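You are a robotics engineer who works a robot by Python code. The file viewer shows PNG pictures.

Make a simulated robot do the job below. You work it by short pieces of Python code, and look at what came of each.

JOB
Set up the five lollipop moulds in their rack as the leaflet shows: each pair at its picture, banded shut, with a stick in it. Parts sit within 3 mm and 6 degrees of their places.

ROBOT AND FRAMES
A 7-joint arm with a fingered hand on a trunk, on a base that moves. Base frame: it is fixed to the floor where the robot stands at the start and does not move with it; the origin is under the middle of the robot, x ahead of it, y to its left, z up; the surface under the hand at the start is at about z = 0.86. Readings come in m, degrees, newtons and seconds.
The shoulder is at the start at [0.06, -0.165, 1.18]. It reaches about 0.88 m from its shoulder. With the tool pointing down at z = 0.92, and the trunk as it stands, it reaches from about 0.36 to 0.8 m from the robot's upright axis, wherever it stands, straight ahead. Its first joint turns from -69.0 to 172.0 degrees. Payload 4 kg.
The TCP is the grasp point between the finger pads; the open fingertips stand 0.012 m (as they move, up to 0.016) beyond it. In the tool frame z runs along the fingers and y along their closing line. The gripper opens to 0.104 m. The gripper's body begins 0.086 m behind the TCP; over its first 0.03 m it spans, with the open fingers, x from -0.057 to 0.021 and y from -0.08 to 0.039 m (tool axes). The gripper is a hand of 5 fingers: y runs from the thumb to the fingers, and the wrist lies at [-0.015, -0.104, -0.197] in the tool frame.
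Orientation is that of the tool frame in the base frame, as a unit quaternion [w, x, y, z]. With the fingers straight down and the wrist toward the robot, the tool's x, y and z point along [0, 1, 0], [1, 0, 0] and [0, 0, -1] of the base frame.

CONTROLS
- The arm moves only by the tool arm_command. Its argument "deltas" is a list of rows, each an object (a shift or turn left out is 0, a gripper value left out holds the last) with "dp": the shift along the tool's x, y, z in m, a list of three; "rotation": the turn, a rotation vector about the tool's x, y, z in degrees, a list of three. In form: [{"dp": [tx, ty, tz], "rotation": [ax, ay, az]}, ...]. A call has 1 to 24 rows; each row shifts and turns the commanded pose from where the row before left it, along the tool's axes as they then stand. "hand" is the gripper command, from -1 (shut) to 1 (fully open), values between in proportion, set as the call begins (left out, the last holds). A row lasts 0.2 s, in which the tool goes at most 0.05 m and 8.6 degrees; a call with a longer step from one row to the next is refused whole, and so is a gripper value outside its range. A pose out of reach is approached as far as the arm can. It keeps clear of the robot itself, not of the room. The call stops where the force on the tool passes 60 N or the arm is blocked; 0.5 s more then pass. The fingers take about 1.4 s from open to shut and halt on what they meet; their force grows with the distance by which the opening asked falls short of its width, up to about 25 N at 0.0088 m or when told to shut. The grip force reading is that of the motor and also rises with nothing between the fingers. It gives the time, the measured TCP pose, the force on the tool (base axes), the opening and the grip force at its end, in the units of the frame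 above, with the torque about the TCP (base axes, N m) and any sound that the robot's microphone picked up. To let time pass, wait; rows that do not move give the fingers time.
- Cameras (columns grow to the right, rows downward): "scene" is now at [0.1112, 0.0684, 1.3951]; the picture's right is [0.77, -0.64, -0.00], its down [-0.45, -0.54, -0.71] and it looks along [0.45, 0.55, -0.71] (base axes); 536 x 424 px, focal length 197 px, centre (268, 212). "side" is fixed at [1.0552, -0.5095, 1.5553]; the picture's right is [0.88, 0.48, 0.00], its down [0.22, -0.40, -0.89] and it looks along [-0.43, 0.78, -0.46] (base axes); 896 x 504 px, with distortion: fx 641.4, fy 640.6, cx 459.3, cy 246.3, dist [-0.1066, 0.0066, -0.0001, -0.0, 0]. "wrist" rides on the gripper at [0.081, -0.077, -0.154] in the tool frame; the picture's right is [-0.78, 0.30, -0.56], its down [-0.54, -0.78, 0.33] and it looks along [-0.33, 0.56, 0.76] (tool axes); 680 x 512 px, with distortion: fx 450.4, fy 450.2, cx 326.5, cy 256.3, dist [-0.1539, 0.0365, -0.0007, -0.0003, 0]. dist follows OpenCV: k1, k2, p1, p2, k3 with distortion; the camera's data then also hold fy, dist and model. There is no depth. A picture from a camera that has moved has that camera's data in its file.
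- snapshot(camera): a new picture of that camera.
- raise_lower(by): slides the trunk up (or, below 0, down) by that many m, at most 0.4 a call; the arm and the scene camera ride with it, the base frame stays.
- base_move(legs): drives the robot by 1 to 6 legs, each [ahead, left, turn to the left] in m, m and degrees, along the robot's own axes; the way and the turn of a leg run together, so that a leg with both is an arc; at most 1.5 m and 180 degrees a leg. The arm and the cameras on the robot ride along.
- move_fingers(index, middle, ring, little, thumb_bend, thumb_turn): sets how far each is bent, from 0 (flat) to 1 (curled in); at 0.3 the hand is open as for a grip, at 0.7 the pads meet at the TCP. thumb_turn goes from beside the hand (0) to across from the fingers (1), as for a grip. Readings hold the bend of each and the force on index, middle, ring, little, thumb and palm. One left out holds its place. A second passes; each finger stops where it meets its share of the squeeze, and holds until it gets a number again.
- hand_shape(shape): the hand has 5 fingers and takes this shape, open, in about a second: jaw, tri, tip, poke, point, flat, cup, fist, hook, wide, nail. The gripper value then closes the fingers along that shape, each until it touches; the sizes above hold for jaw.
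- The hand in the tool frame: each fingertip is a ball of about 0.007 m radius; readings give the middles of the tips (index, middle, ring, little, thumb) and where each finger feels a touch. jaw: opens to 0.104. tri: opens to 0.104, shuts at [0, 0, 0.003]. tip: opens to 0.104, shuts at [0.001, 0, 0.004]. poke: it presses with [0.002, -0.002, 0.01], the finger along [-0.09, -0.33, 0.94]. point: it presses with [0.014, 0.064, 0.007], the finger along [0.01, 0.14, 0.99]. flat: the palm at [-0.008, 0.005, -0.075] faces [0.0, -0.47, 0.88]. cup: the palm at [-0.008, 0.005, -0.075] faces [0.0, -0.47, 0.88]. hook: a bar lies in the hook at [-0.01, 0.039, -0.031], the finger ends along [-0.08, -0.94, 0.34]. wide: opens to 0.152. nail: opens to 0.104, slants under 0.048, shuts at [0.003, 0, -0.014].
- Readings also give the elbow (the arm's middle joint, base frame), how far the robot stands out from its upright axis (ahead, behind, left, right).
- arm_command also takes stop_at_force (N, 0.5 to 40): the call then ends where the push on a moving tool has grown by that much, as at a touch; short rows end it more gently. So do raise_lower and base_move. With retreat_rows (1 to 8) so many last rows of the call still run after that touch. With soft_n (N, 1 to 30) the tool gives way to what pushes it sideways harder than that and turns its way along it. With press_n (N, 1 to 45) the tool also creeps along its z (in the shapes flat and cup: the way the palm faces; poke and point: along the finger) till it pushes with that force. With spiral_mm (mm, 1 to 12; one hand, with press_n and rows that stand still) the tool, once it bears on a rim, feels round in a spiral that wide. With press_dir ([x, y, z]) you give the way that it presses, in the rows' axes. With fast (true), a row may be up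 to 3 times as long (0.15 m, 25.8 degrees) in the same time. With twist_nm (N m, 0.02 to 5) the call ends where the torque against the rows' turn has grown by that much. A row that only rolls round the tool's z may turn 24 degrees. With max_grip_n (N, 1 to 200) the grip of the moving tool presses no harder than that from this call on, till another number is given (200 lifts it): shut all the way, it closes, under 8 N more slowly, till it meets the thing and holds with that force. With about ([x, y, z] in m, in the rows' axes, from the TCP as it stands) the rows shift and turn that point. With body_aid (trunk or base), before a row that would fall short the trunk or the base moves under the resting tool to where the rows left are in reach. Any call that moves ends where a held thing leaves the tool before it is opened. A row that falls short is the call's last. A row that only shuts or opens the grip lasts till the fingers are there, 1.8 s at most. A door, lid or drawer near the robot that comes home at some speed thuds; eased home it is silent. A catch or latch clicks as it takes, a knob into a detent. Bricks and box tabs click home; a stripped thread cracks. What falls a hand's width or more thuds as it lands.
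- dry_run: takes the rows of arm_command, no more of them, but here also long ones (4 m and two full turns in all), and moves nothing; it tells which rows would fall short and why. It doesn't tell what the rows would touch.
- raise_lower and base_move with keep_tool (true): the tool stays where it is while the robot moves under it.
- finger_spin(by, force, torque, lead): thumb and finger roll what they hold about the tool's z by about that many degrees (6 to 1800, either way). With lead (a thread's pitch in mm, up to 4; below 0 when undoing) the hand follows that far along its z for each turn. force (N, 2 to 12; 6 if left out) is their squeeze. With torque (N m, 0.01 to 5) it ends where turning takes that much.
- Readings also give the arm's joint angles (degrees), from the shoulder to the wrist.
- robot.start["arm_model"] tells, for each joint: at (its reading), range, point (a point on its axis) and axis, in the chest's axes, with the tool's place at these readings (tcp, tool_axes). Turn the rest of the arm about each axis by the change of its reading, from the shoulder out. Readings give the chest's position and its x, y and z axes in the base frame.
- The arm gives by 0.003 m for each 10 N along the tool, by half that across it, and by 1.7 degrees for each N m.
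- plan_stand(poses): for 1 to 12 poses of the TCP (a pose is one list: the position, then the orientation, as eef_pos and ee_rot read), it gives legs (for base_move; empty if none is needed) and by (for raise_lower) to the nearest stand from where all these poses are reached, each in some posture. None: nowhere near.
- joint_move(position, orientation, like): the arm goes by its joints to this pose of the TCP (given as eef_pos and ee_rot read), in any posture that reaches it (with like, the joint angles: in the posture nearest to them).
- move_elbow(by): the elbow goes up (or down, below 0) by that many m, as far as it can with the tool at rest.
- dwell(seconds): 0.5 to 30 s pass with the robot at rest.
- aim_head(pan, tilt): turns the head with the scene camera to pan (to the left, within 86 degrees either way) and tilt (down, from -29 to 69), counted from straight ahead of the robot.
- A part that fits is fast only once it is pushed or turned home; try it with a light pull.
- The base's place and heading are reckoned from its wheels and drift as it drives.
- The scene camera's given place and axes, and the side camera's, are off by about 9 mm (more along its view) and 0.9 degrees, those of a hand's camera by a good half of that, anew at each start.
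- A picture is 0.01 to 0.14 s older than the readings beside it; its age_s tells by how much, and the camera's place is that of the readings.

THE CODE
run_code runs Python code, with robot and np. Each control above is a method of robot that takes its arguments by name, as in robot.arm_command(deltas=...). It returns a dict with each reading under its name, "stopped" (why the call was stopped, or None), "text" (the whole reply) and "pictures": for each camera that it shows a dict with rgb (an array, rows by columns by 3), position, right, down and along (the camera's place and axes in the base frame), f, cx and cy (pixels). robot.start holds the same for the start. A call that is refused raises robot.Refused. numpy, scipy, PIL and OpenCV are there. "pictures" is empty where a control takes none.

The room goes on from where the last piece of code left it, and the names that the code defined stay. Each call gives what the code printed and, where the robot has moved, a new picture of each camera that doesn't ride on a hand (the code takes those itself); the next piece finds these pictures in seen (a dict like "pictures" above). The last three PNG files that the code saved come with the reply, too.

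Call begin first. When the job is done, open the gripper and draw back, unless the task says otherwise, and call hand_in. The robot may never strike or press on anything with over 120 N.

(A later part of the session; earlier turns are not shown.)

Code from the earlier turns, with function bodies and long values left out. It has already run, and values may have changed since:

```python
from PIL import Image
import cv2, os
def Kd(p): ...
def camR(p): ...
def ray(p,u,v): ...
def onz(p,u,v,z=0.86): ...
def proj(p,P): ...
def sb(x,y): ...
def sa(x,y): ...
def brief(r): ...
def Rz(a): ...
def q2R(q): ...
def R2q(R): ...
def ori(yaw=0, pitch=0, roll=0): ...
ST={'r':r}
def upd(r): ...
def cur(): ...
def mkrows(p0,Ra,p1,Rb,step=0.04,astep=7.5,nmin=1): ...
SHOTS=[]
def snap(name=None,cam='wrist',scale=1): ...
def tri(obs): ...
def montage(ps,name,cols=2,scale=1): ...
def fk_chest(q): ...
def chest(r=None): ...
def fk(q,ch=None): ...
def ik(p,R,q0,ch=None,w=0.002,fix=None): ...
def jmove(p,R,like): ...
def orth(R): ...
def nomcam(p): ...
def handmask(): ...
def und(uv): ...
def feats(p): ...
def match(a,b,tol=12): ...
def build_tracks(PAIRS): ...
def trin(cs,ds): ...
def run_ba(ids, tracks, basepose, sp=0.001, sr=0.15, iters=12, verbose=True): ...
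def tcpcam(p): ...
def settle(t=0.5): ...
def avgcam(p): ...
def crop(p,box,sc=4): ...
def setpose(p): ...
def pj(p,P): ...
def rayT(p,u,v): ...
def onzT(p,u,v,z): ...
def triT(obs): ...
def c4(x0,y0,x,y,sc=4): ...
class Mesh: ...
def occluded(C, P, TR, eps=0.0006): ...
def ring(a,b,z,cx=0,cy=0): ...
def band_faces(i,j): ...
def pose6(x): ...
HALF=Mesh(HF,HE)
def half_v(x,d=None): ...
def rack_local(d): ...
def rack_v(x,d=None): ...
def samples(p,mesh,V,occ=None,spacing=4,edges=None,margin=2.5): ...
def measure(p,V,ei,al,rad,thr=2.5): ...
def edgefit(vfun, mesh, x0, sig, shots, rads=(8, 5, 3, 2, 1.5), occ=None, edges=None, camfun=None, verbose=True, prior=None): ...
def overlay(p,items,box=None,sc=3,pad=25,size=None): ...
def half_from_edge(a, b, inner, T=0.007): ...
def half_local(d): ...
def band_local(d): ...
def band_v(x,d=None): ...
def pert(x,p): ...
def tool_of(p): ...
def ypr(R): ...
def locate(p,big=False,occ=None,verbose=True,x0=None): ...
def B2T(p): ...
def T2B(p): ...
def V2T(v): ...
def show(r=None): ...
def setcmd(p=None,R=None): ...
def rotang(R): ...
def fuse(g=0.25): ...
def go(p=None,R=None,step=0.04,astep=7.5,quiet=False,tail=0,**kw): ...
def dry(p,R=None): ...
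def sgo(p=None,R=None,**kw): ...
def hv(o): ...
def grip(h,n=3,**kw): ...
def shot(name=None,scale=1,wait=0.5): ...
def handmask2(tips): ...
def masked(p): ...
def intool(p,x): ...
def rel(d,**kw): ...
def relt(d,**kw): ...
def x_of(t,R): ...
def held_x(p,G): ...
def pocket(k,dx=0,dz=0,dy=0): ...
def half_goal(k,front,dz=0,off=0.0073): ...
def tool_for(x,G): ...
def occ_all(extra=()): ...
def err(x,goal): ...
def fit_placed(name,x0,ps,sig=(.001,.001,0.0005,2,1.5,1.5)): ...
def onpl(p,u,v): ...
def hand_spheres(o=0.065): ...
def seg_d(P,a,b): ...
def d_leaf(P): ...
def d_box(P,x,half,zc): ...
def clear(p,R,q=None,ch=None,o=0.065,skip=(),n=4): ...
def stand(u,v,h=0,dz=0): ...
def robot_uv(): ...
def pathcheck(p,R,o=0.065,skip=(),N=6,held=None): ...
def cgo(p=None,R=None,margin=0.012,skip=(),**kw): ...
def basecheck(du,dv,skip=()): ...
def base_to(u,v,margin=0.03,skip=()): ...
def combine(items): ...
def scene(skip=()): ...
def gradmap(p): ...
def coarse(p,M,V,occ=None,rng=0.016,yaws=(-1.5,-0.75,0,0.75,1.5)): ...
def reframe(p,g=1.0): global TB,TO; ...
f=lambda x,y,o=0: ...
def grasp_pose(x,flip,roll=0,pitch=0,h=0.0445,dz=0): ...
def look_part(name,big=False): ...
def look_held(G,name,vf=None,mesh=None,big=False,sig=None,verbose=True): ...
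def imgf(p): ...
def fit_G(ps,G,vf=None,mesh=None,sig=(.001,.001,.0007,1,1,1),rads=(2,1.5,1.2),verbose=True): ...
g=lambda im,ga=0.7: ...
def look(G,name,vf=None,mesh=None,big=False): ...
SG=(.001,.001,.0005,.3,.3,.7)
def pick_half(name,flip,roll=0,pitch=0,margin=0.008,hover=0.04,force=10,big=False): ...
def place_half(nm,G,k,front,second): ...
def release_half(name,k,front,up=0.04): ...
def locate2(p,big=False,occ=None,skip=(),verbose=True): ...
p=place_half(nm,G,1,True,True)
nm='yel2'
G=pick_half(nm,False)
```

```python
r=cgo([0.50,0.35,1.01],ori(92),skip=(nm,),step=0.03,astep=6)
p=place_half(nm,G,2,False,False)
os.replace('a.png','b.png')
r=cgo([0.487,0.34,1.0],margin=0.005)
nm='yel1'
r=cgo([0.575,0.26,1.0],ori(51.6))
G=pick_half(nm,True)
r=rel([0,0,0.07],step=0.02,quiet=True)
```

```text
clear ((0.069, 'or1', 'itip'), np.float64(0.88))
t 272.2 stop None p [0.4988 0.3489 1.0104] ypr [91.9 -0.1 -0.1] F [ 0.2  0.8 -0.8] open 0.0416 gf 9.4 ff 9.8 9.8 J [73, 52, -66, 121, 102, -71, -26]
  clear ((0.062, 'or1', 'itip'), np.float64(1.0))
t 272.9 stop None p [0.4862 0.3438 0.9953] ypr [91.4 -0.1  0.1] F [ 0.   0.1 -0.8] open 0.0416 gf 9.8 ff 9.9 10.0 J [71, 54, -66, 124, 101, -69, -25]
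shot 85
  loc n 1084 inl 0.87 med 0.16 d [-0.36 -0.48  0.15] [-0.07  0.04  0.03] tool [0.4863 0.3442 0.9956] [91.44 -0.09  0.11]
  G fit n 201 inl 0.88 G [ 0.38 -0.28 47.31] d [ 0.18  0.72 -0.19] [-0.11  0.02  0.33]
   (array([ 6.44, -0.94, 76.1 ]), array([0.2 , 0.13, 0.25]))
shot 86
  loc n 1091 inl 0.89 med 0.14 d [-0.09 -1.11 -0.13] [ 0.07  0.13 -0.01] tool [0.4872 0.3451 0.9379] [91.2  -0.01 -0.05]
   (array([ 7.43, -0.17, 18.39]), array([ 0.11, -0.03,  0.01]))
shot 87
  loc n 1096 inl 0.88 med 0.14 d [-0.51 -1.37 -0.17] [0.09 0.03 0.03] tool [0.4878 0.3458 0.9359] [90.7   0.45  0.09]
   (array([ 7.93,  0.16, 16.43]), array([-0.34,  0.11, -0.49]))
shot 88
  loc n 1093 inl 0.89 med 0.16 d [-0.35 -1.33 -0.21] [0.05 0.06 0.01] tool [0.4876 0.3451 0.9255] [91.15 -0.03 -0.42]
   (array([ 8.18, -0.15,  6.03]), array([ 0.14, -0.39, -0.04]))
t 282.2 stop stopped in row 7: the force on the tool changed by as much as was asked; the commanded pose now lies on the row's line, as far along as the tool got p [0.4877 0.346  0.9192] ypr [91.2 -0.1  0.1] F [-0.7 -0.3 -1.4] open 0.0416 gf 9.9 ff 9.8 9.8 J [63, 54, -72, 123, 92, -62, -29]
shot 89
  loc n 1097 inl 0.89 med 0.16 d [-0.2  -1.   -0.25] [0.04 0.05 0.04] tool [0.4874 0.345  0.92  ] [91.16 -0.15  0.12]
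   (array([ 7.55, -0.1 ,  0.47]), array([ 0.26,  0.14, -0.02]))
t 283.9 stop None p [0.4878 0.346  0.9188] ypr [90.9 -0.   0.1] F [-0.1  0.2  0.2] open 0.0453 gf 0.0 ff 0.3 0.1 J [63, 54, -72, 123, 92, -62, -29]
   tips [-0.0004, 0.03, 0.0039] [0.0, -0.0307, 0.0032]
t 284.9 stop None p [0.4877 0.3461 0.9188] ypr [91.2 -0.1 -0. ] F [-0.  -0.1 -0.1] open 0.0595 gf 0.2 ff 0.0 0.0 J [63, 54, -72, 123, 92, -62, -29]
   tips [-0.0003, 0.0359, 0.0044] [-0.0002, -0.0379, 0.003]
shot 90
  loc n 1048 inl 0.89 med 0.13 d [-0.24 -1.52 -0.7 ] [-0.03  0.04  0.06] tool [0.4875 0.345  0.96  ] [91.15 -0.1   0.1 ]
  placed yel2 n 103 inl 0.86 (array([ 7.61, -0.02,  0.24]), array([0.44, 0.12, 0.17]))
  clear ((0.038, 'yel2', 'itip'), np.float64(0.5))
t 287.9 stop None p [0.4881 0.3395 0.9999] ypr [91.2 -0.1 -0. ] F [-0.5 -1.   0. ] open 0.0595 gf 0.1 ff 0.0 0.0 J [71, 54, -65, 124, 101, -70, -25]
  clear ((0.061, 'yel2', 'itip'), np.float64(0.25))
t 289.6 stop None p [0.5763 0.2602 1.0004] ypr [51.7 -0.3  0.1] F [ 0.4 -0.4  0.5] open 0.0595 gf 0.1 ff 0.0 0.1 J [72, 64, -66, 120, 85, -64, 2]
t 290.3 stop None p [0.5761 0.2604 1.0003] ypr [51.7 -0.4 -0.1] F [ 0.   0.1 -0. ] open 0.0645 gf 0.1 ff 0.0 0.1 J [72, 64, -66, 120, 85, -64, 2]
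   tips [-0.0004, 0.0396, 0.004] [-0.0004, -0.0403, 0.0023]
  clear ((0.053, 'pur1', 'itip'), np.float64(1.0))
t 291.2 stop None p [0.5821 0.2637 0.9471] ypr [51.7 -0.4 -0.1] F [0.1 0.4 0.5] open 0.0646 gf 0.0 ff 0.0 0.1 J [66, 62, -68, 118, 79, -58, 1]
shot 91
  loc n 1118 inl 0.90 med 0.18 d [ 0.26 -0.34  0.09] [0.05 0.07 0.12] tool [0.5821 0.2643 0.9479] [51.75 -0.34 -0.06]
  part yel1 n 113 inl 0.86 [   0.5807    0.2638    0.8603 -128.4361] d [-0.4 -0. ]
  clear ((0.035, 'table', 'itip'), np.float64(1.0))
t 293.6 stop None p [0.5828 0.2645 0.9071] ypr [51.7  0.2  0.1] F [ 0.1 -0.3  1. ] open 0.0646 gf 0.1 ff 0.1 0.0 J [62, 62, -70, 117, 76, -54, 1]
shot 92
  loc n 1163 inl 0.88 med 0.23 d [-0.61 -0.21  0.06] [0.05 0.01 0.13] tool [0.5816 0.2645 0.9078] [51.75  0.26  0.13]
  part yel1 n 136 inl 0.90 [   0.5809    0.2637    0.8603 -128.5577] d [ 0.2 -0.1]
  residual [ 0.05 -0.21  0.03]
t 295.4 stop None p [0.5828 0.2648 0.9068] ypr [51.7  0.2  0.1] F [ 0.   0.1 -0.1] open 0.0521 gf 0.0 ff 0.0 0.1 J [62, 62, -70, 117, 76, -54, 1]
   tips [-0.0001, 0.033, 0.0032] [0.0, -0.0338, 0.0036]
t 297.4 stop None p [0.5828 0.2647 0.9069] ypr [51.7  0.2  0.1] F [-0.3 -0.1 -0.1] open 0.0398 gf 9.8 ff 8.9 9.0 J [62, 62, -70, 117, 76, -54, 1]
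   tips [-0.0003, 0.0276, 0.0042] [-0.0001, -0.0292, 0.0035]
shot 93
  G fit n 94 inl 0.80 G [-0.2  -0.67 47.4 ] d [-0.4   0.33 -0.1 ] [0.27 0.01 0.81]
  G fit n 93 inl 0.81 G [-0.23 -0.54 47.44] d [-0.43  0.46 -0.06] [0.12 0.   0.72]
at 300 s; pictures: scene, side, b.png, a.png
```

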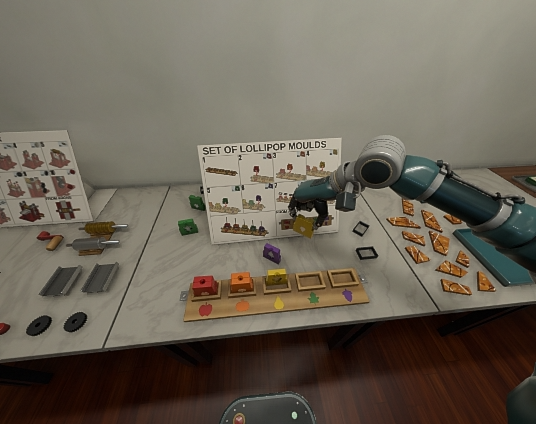

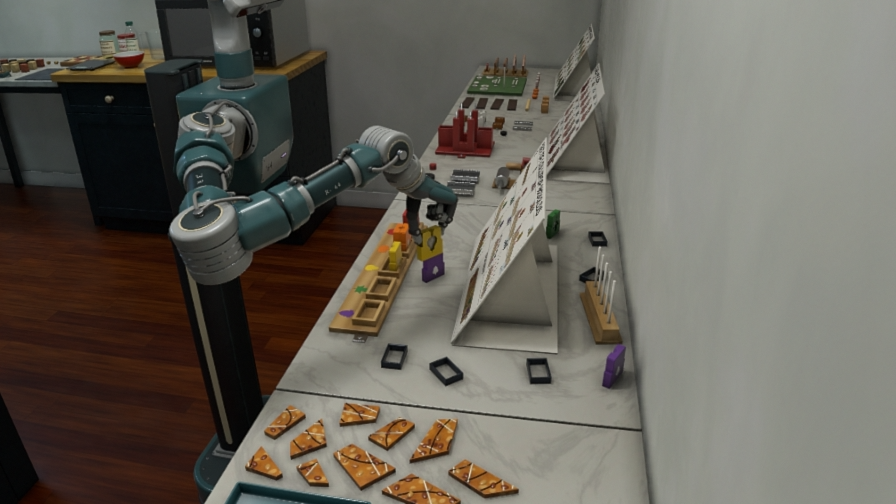

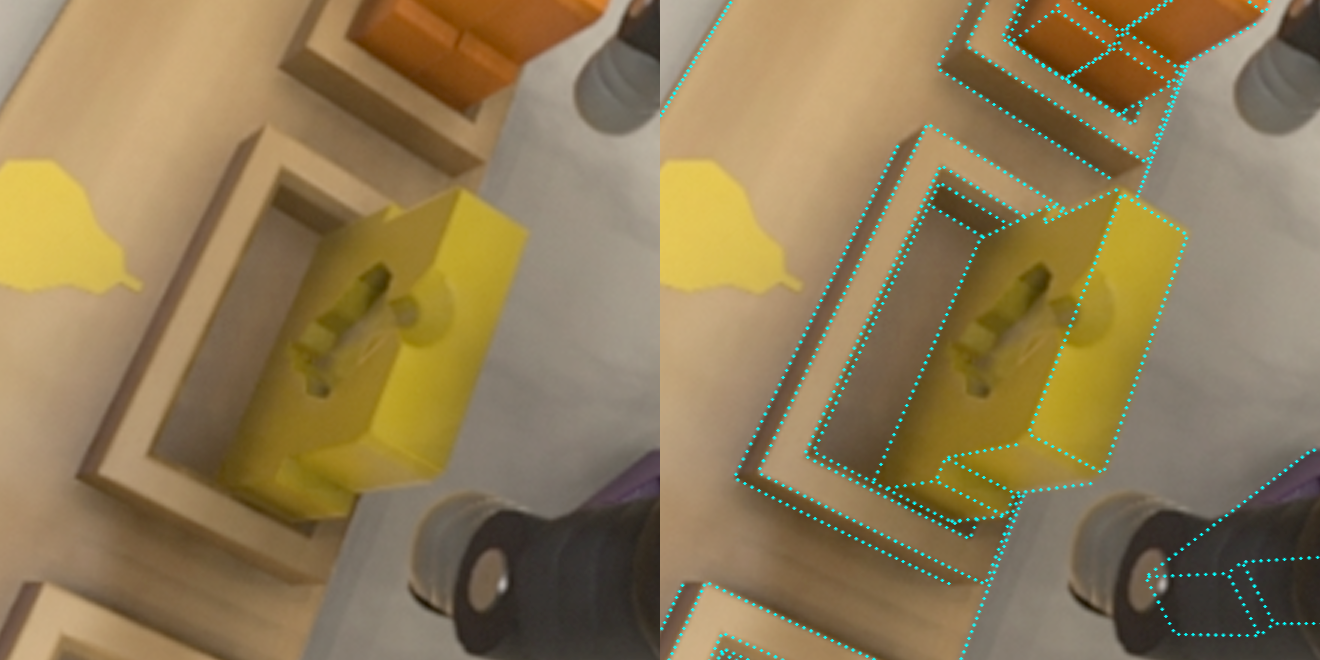

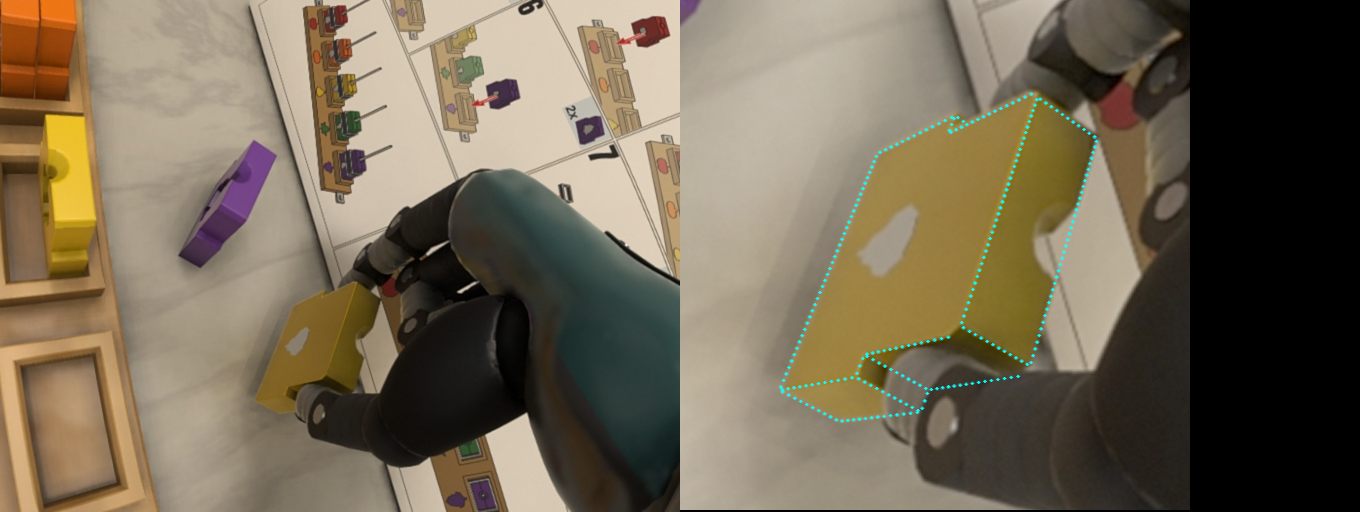

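```python
r=cgo([0.48,0.32,1.01],ori(90),skip=(nm,),step=0.03,astep=6)
p=place_half(nm,G,2,True,True)
os.replace('a.png','b.png')
r=cgo([0.475,0.34,1.02],margin=0.005)
r=cgo([0.58,0.60,1.05],ori(20))
r=base_to(0.15,0.60)
p=shot(); locate2(p,big=True); reframe(p)
Image.fromarray(overlay(p,[scene()],box=(0,0,680,512),sc=2)).save('a.png')
```

```text
clear ((0.068, 'yel2', 'itip'), np.float64(1.0))
t 302.5 stop None p [0.4801 0.3213 1.01  ] ypr [89.3 -0.   0.2] F [ 0.2 -1.  -1.6] open 0.0398 gf 10.3 ff 9.2 9.2 J [72, 58, -64, 126, 104, -71, -25]
  clear ((0.053, 'yel2', 'itip'), np.float64(1.0))
t 303.4 stop None p [0.468  0.347  0.9943] ypr [91.4 -0.   0.1] F [-0.7  0.5 -0.5] open 0.0402 gf 10.6 ff 9.3 9.2 J [71, 55, -65, 128, 100, -69, -22]
shot 94
  loc n 916 inl 0.87 med 0.16 d [-0.34 -0.77 -0.27] [ 0.04 -0.01 -0.02] tool [0.4684 0.3456 0.9945] [91.32 -0.03  0.08]
  G fit n 169 inl 0.65 G [ 0.01 -0.9  47.33] d [-0.19  0.1  -0.17] [-0.09  0.14  0.44]
   (array([-11.05,   0.  ,  74.97]), array([0.12, 0.22, 0.02]))
shot 95
  loc n 691 inl 0.52 med 0.30 d [ 0.83  1.01 -3.1 ] [-0.02 -0.16 -0.02] tool [0.4719 0.3479 0.9345] [91.32  0.08 -0.53]
   (array([-7.07,  2.21, 14.98]), array([ 0.02, -0.39,  0.02]))
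shot 96
  loc n 893 inl 0.90 med 0.19 d [-0.   -1.22 -0.15] [0.05 0.01 0.08] tool [0.47   0.3443 0.9393] [91.3  -0.17  0.22]
   (array([-9.57, -1.15, 19.76]), array([0.26, 0.37, 0.  ]))
shot 97
  loc n 919 inl 0.89 med 0.20 d [-0.42 -0.91 -0.04] [0.05 0.02 0.02] tool [0.4725 0.3445 0.9362] [91.31  0.29 -0.18]
   (array([-6.74, -1.38, 16.65]), array([-0.2 , -0.04,  0.01]))
shot 98
  loc n 918 inl 0.88 med 0.18 d [ 0.05 -1.06 -0.41] [0.11 0.   0.08] tool [0.4728 0.3456 0.9353] [91.35  0.24 -0.18]
   (array([-6.41, -0.29, 15.78]), array([-0.15, -0.04,  0.05]))
shot 99
  loc n 925 inl 0.89 med 0.21 d [ 0.46 -0.87  0.28] [0.04 0.   0.02] tool [0.4721 0.3464 0.9252] [91.3  -0.26 -0.18]
   (array([-7.13,  0.98,  5.68]), array([ 0.35, -0.04, -0.  ]))
t 315.4 stop stopped in row 5: the force on the tool changed by as much as was asked; the commanded pose now lies on the row's line, as far along as the tool got p [0.4731 0.3459 0.922 ] ypr [91.3  0.2 -0.2] F [-0.6  0.8 -0.2] open 0.0408 gf 10.1 ff 9.5 9.5 J [62, 55, -70, 126, 91, -64, -27]
shot 100
  loc n 925 inl 0.87 med 0.22 d [-0.32 -0.98 -0.54] [0.08 0.09 0.09] tool [0.4726 0.3463 0.9217] [91.34  0.09 -0.11]
   (array([-6.72,  0.57,  2.13]), array([0.  , 0.03, 0.04]))
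Traceback (most recent call last):
  File "code53", line 3, in <module>
    p=place_half(nm,G,2,True,True)
  File "code47", line 39, in place_half
    if E(x)[0][2]>2: raise RuntimeError('not down')
                     ^^^^^^^^^^^^^^^^^^^^^^^^^^^^^^
RuntimeError: not down
at 316 s; pictures: scene, side
```

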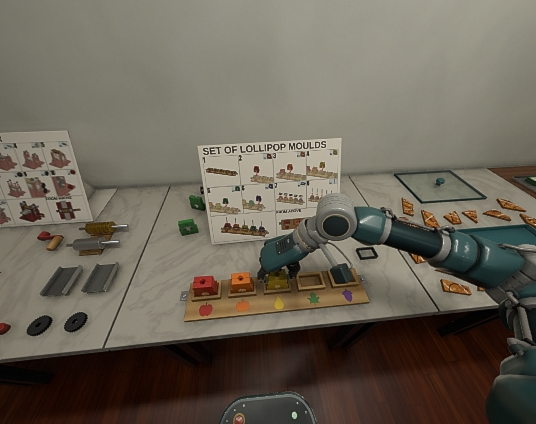

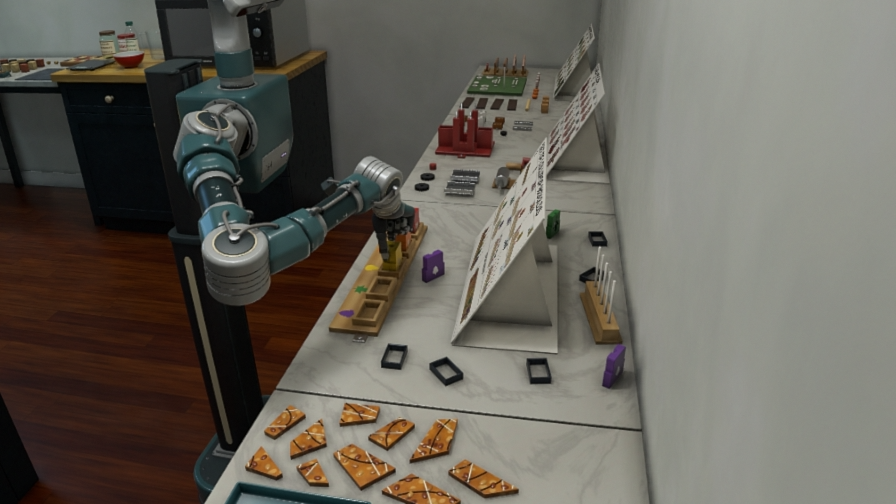

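```python
_loc2=locate2
def locate2(p,big=False,occ=None,skip=(),verbose=True):
    M,V=scene(skip)
    near=tool_of(dict(C=p['C0'],R=p['R0']))[0]; near=near[0]<0.62 and near[1]>0.1
    sig=[.012,.012,.0004,.05,.05,1.0] if big else ([.001,.001,.0006,.08,.08,.15] if near else [.0006,.0006,.0002,.03,.03,.08])
    x0=coarse(p,M,V,occ) if big else np.zeros(6)
    x,info=edgefit(lambda x:V,M,x0,sig,[p],rads=(3,2,1.5,1.2,1.2),camfun=pert,occ=occ,verbose=False,prior=np.zeros(6))
    if info['inl']<0.78:
        for x0 in [coarse(p,M,V,occ,rng=0.0036,yaws=(0,))]+[np.array([a,b,0,0,0,0]) for a,b in((.001,0),(-.001,0),(0,.001),(0,-.001))]:
            x2,i2=edgefit(lambda x:V,M,x0+(x*[1,1,0,0,0,1] if big and abs(x0[0])+abs(x0[1])==.001 else 0),sig,[p],rads=(2,1.5,1.2,1.2),camfun=pert,occ=occ,verbose=False,prior=np.zeros(6))
            if i2['inl']>info['inl']+0.02: x,info=x2,i2
    q=pert(x,p); p['C']=q['C'];p['R']=q['R']; p['loc']=x
    if verbose: print('  loc n',info['n'],'inl %.2f med %.2f'%(info['inl'],info['med']),'d',(x[:3]*1000).round(2),x[3:].round(2),'tool',tool_of(p)[0].round(4),ypr(tool_of(p)[1]).round(2))
    return x,info
x,info=locate2(SHOTS[95],skip=(nm,),occ=half_v(held_x(SHOTS[95],G))[HALF.tri])
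G=fit_G(ST['Gs'],ST['Gp'],sig=SG,rads=(3,2,1.5))
r=go(*tool_for(half_goal(2,True,-0.001,off=0.007),G),step=0.001,stop_at_force=3.5,tail=3)
p,x=look(G,nm); print(err(x,half_goal(2,True,0,off=0)))
if err(x,half_goal(2,True,0))[0][2]<1.6: p=release_half(nm,2,True)
```

```text
loc n 896 inl 0.89 med 0.21 d [-1.04 -1.24 -0.25] [ 0.11  0.05 -0.04] tool [0.47   0.3457 0.9374] [91.3  -0.06 -0.33]
  G fit n 169 inl 0.65 G [ 0.01 -0.9  47.33] d [-0.19  0.1  -0.17] [-0.09  0.14  0.44]
t 317.4 stop stopped in row 5: the force on the tool changed by as much as was asked; the commanded pose now lies on the row's line, as far along as the tool got p [0.4728 0.3455 0.9217] ypr [91.3  0.2 -0.2] F [-0.9 -0.   0. ] open 0.0412 gf 10.7 ff 9.6 9.6 J [62, 55, -70, 126, 91, -64, -27]
shot 101
  loc n 918 inl 0.87 med 0.22 d [-0.36 -1.01 -0.52] [0.07 0.09 0.06] tool [0.4723 0.346  0.9214] [91.31  0.08 -0.11]
(array([-6.96,  0.28,  1.87]), array([0.01, 0.03, 0.01]))
at 318 s; pictures: scene, side
```

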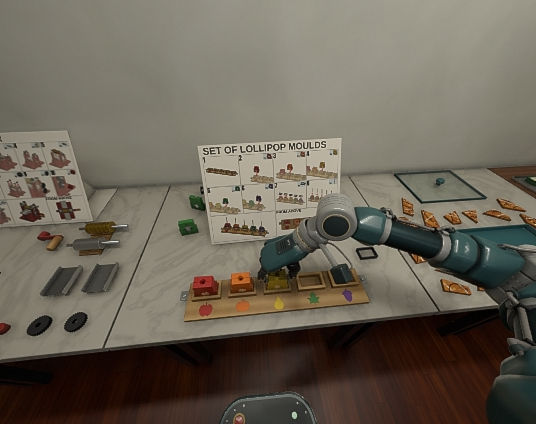

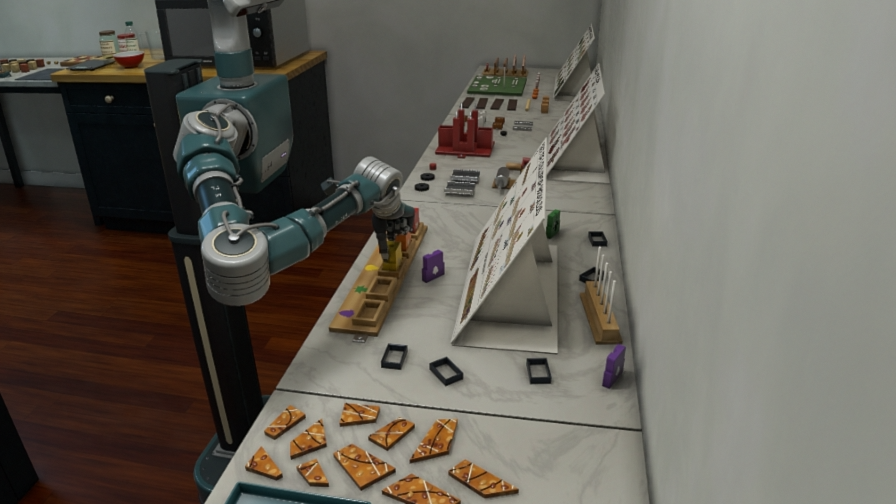

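```python
ims=[]
for i in (93,94,96,101):
    p_=SHOTS[i]; fit_G([p_],G,sig=(.002,.002,.002,2,2,2),rads=(4,3,2,1.5)); im=g(overlay(p_,[(HALF,half_v(held_x(p_,G)))],box=(235,265,415,425),sc=4)); ims.append(im); print(p_['tips'][[0,4]])
montage(ims,'a.png')
```

```text
G fit n 94 inl 0.80 G [-0.18 -0.68 47.34] d [-0.19  0.22  0.01] [ 0.33 -0.14  0.37]
[[-0.0003  0.0276  0.0042]
 [ 0.0005 -0.0276  0.0033]]
  G fit n 98 inl 0.89 G [ 1.24 -2.22 47.08] d [ 1.23 -1.32 -0.25] [ 0.4  -0.72  0.43]
[[-0.0003  0.0276  0.0042]
 [ 0.0013 -0.0285  0.0033]]
  G fit n 98 inl 0.78 G [ 0.14 -1.74 47.92] d [ 0.13 -0.84  0.58] [ 0.02 -0.7  -1.64]
[[-0.0001  0.0268  0.0049]
 [ 0.0002 -0.0288  0.003 ]]
  G fit n 93 inl 0.78 G [-1.03 -1.43 44.11] d [-1.03 -0.53 -3.22] [-1.09 -3.48 -0.67]
[[ 0.0003  0.027   0.0042]
 [ 0.     -0.0283  0.0028]]
at 318 s; pictures: a.png
```

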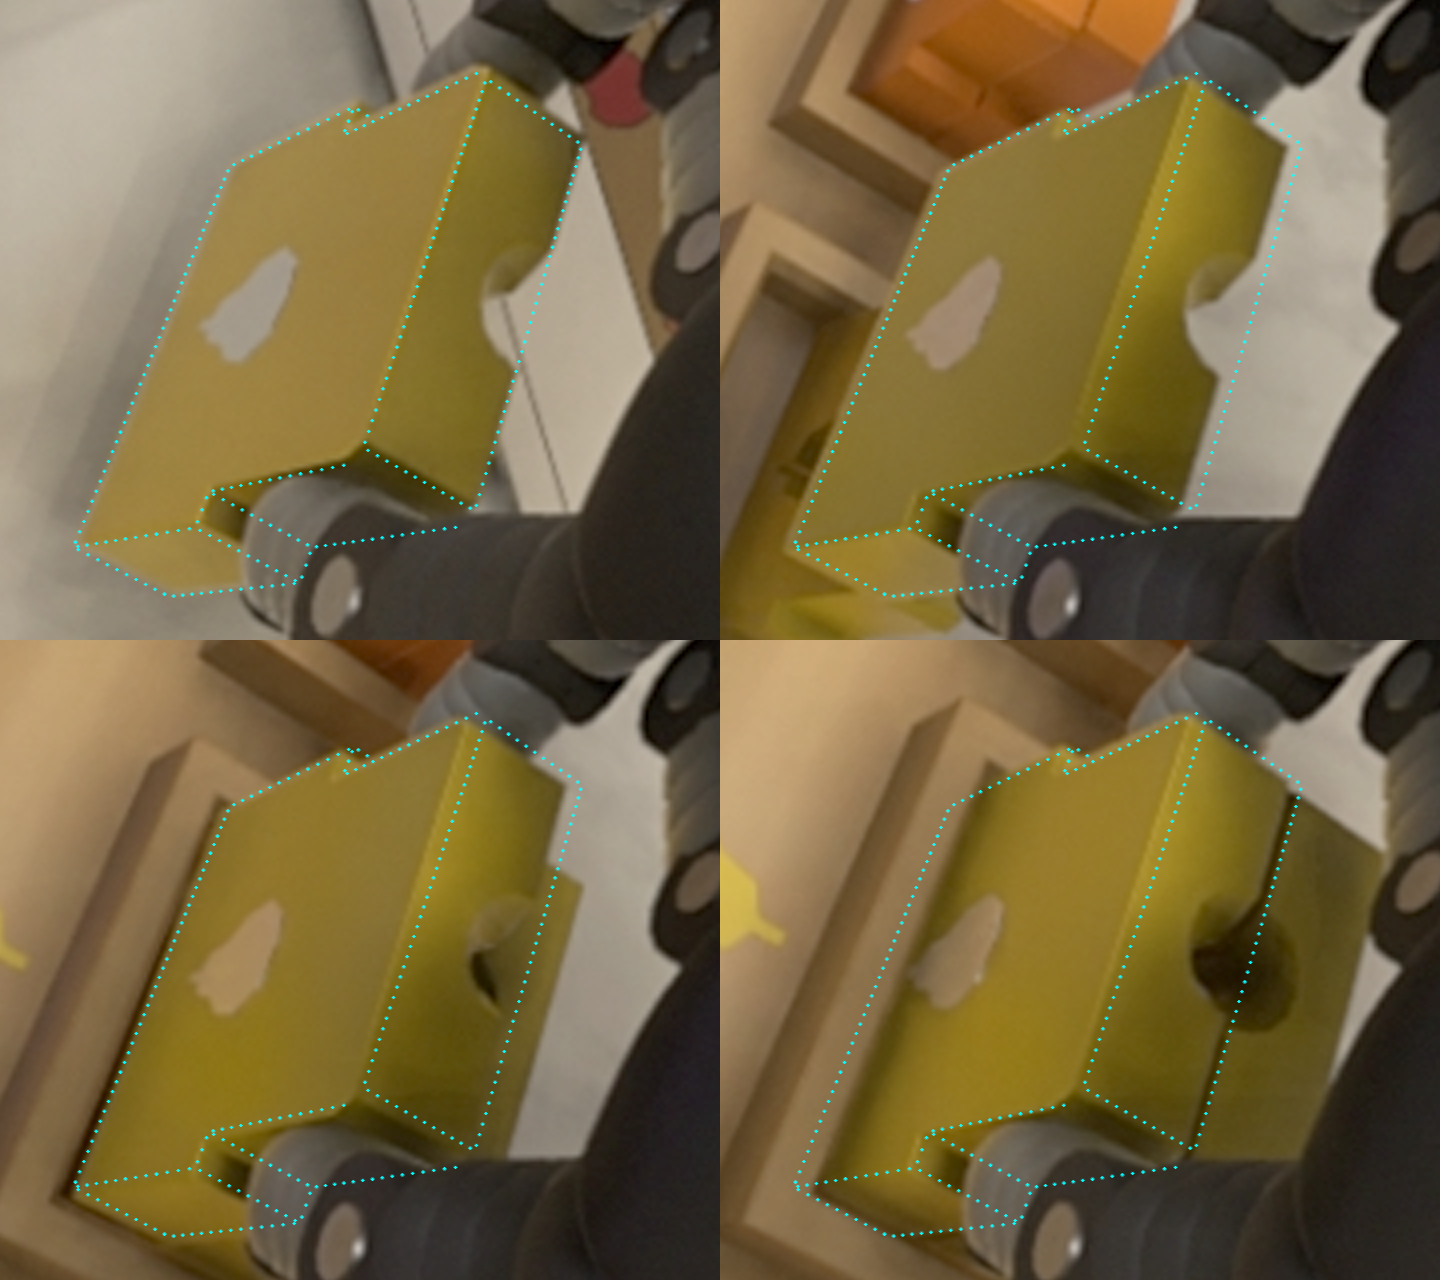

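```python
p=release_half(nm,2,True)
os.replace('a.png','b.png')
r=cgo([0.475,0.34,1.02],margin=0.005)
r=cgo([0.56,0.50,1.05],ori(10))
r=base_to(0.15,0.58)
p=shot(); locate2(p,big=True); reframe(p)
Image.fromarray(overlay(p,[scene()],box=(0,0,680,512),sc=2)).save('a.png')
```

```text
t 318.8 stop None p [0.4722 0.3468 0.9218] ypr [91.3  0.2 -0.2] F [ 0.  -0.2  0.6] open 0.0452 gf 0.1 ff 0.0 0.0 J [62, 55, -70, 126, 91, -64, -27]
   tips [-0.0003, 0.0291, 0.0038] [0.0006, -0.0307, 0.0028]
t 320.0 stop None p [0.4723 0.3469 0.9218] ypr [91.3  0.2 -0.2] F [0.1 0.1 0.2] open 0.0593 gf 0.1 ff 0.0 0.0 J [62, 55, -70, 126, 91, -64, -27]
   tips [0.0009, 0.0362, 0.0042] [-0.0007, -0.0382, 0.0031]
shot 102
  loc n 879 inl 0.86 med 0.16 d [-0.1  -0.77  0.23] [0.08 0.03 0.11] tool [0.4722 0.3459 0.9613] [91.36  0.12 -0.14]
  placed yel2 n 58 inl 0.93 (array([7.75, 0.12, 0.33]), array([ 0.35, -0.01,  0.36]))
  placed yel1 n 81 inl 0.72 (array([-7.17,  0.19,  0.21]), array([ 0.3 , -0.22,  0.84]))
  clear ((0.049, 'yel1', 'itip'), np.float64(0.5))
t 323.1 stop None p [0.4761 0.3395 1.0202] ypr [91.3  0.2 -0.2] F [-0.1  0.8 -0.5] open 0.0593 gf 0.0 ff 0.0 0.0 J [73, 54, -62, 126, 103, -73, -22]
  clear ((0.082, 'or1', 'itip'), np.float64(0.14))
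t 325.8 stop None p [0.5601 0.5007 1.0511] ypr [ 9.4 -0.2  0.1] F [-0.1 -0.4  0.6] open 0.0591 gf 0.0 ff 0.0 0.1 J [90, 14, -76, 114, 58, -100, 83]
  base clear (0.103, 'leaf', 'itip')
t 328.8 stop None p [0.6152 0.6863 1.0501] ypr [ 9.8 -0.   0.2] F [ 0.1 -0.1 -0.2] open 0.0591 gf 0.0 ff 0.1 0.0 J [90, 14, -76, 114, 58, -100, 83]
  robot [ 0.1609  0.58   -0.1232]
shot 103
  loc n 76 inl 0.99 med 0.12 d [-3.28 -3.45 -0.07] [ 0.01 -0.01 -0.1 ] tool [0.6125 0.6833 1.0496] [ 9.58 -0.09  0.17]
at 329 s; pictures: scene, side, b.png, a.png
```

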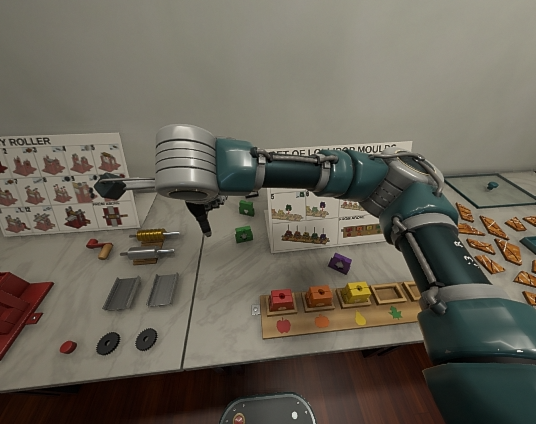

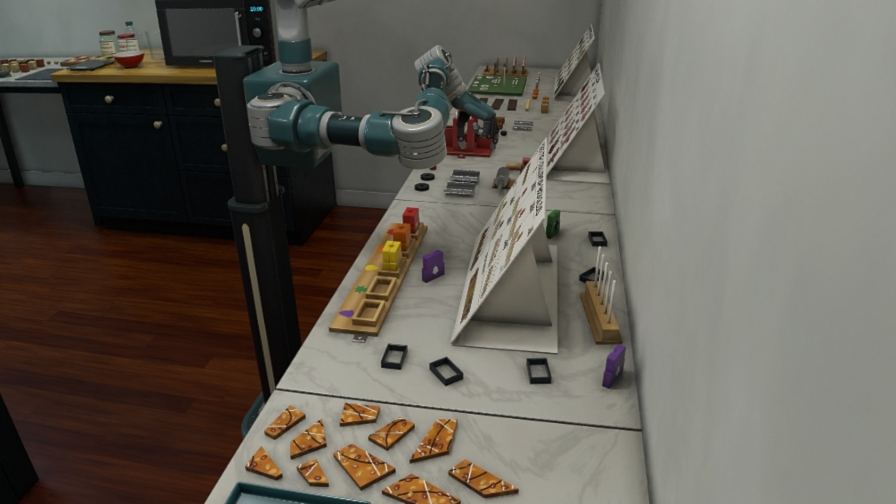

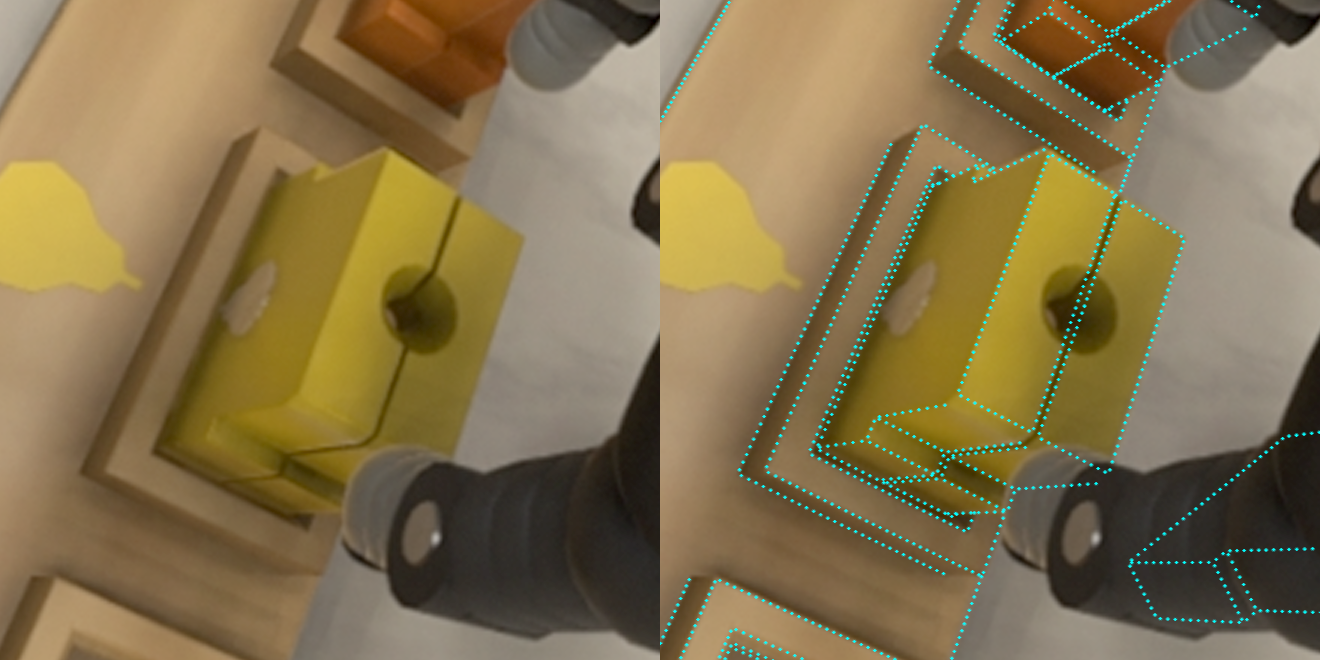

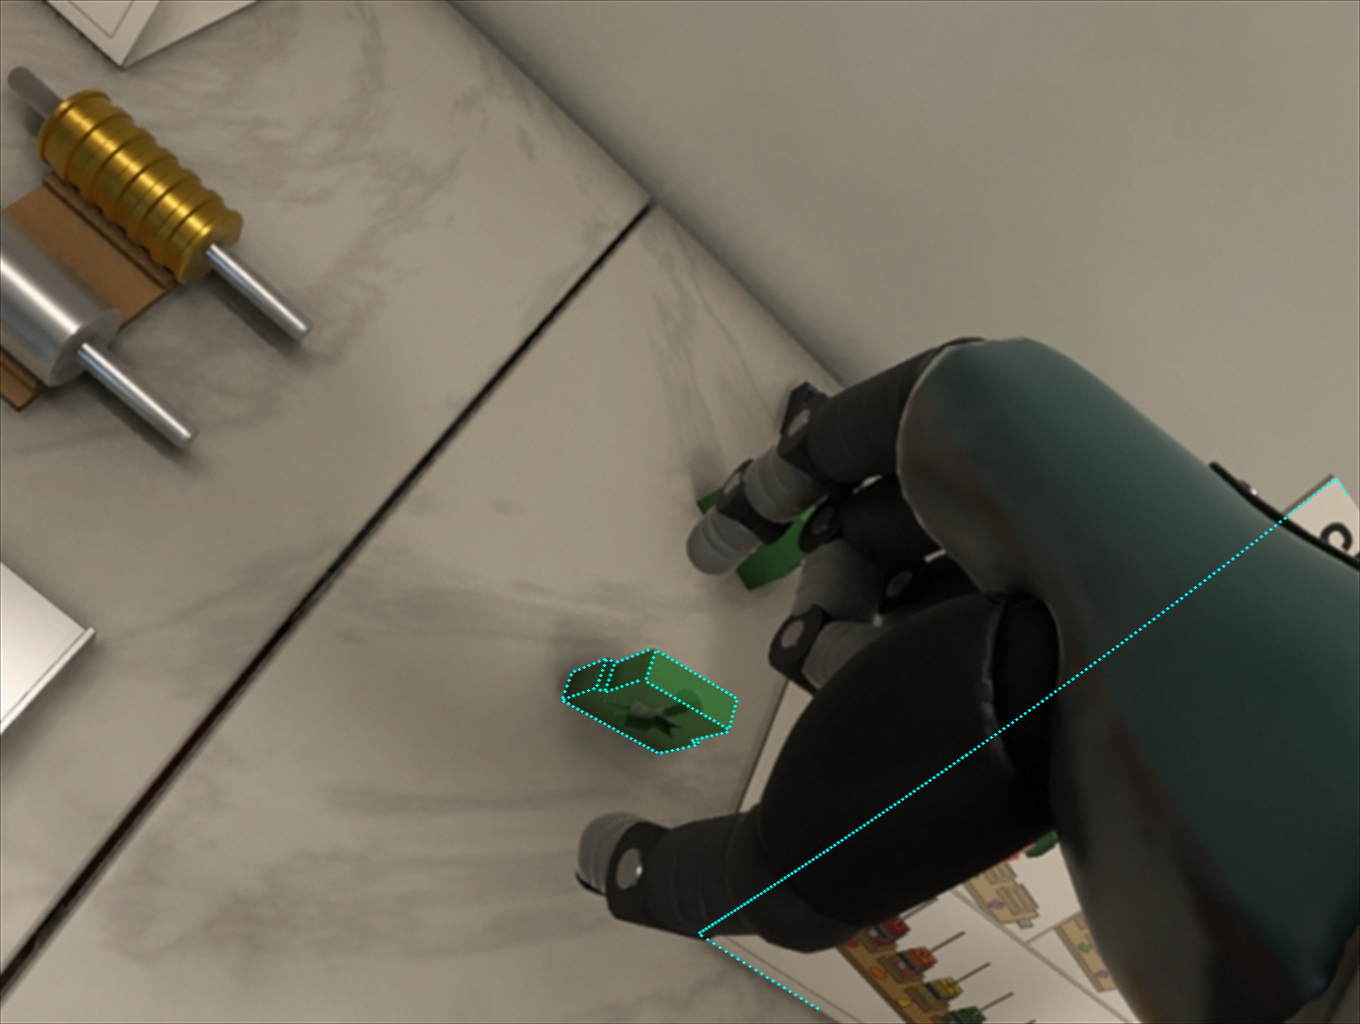

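```python
r=cgo([0.64,0.62,1.05],ori(-15))
p=shot(); locate2(p); pa=p
r=cgo([0.70,0.66,1.05],ori(-35))
p=shot(); locate2(p); pb=p
montage([pa,pb],'a.png',cols=1,scale=1.6)
```

```text
clear ((0.081, 'leaf', 'idip'), np.float64(1.0))
t 330.6 stop None p [0.6393 0.6199 1.0494] ypr [-15.   -0.    0.2] F [ 0.1  0.2 -0.1] open 0.0591 gf 0.1 ff 0.1 0.1 J [100, 19, -88, 113, 65, -102, 104]
shot 104
  loc n 181 inl 0.77 med 0.55 d [ 0.63 -0.18 -0.27] [0.02 0.01 0.07] tool [0.6397 0.6206 1.0501] [-14.88   0.11   0.04]
  clear ((0.073, 'leaf', 'cpip'), np.float64(0.67))
t 332.3 stop None p [0.6986 0.6595 1.0497] ypr [-34.9   0.1  -0.1] F [-0.7 -0.6  1.1] open 0.0591 gf 0.1 ff 0.1 0.0 J [105, 6, -95, 90, 71, -103, 114]
shot 105
  loc n 137 inl 0.86 med 0.32 d [ 0.16  0.24 -0.16] [ 0.02 -0.02  0.08] tool [0.6993 0.66   1.0497] [-34.73   0.02  -0.06]
at 333 s; pictures: scene, side, a.png
```

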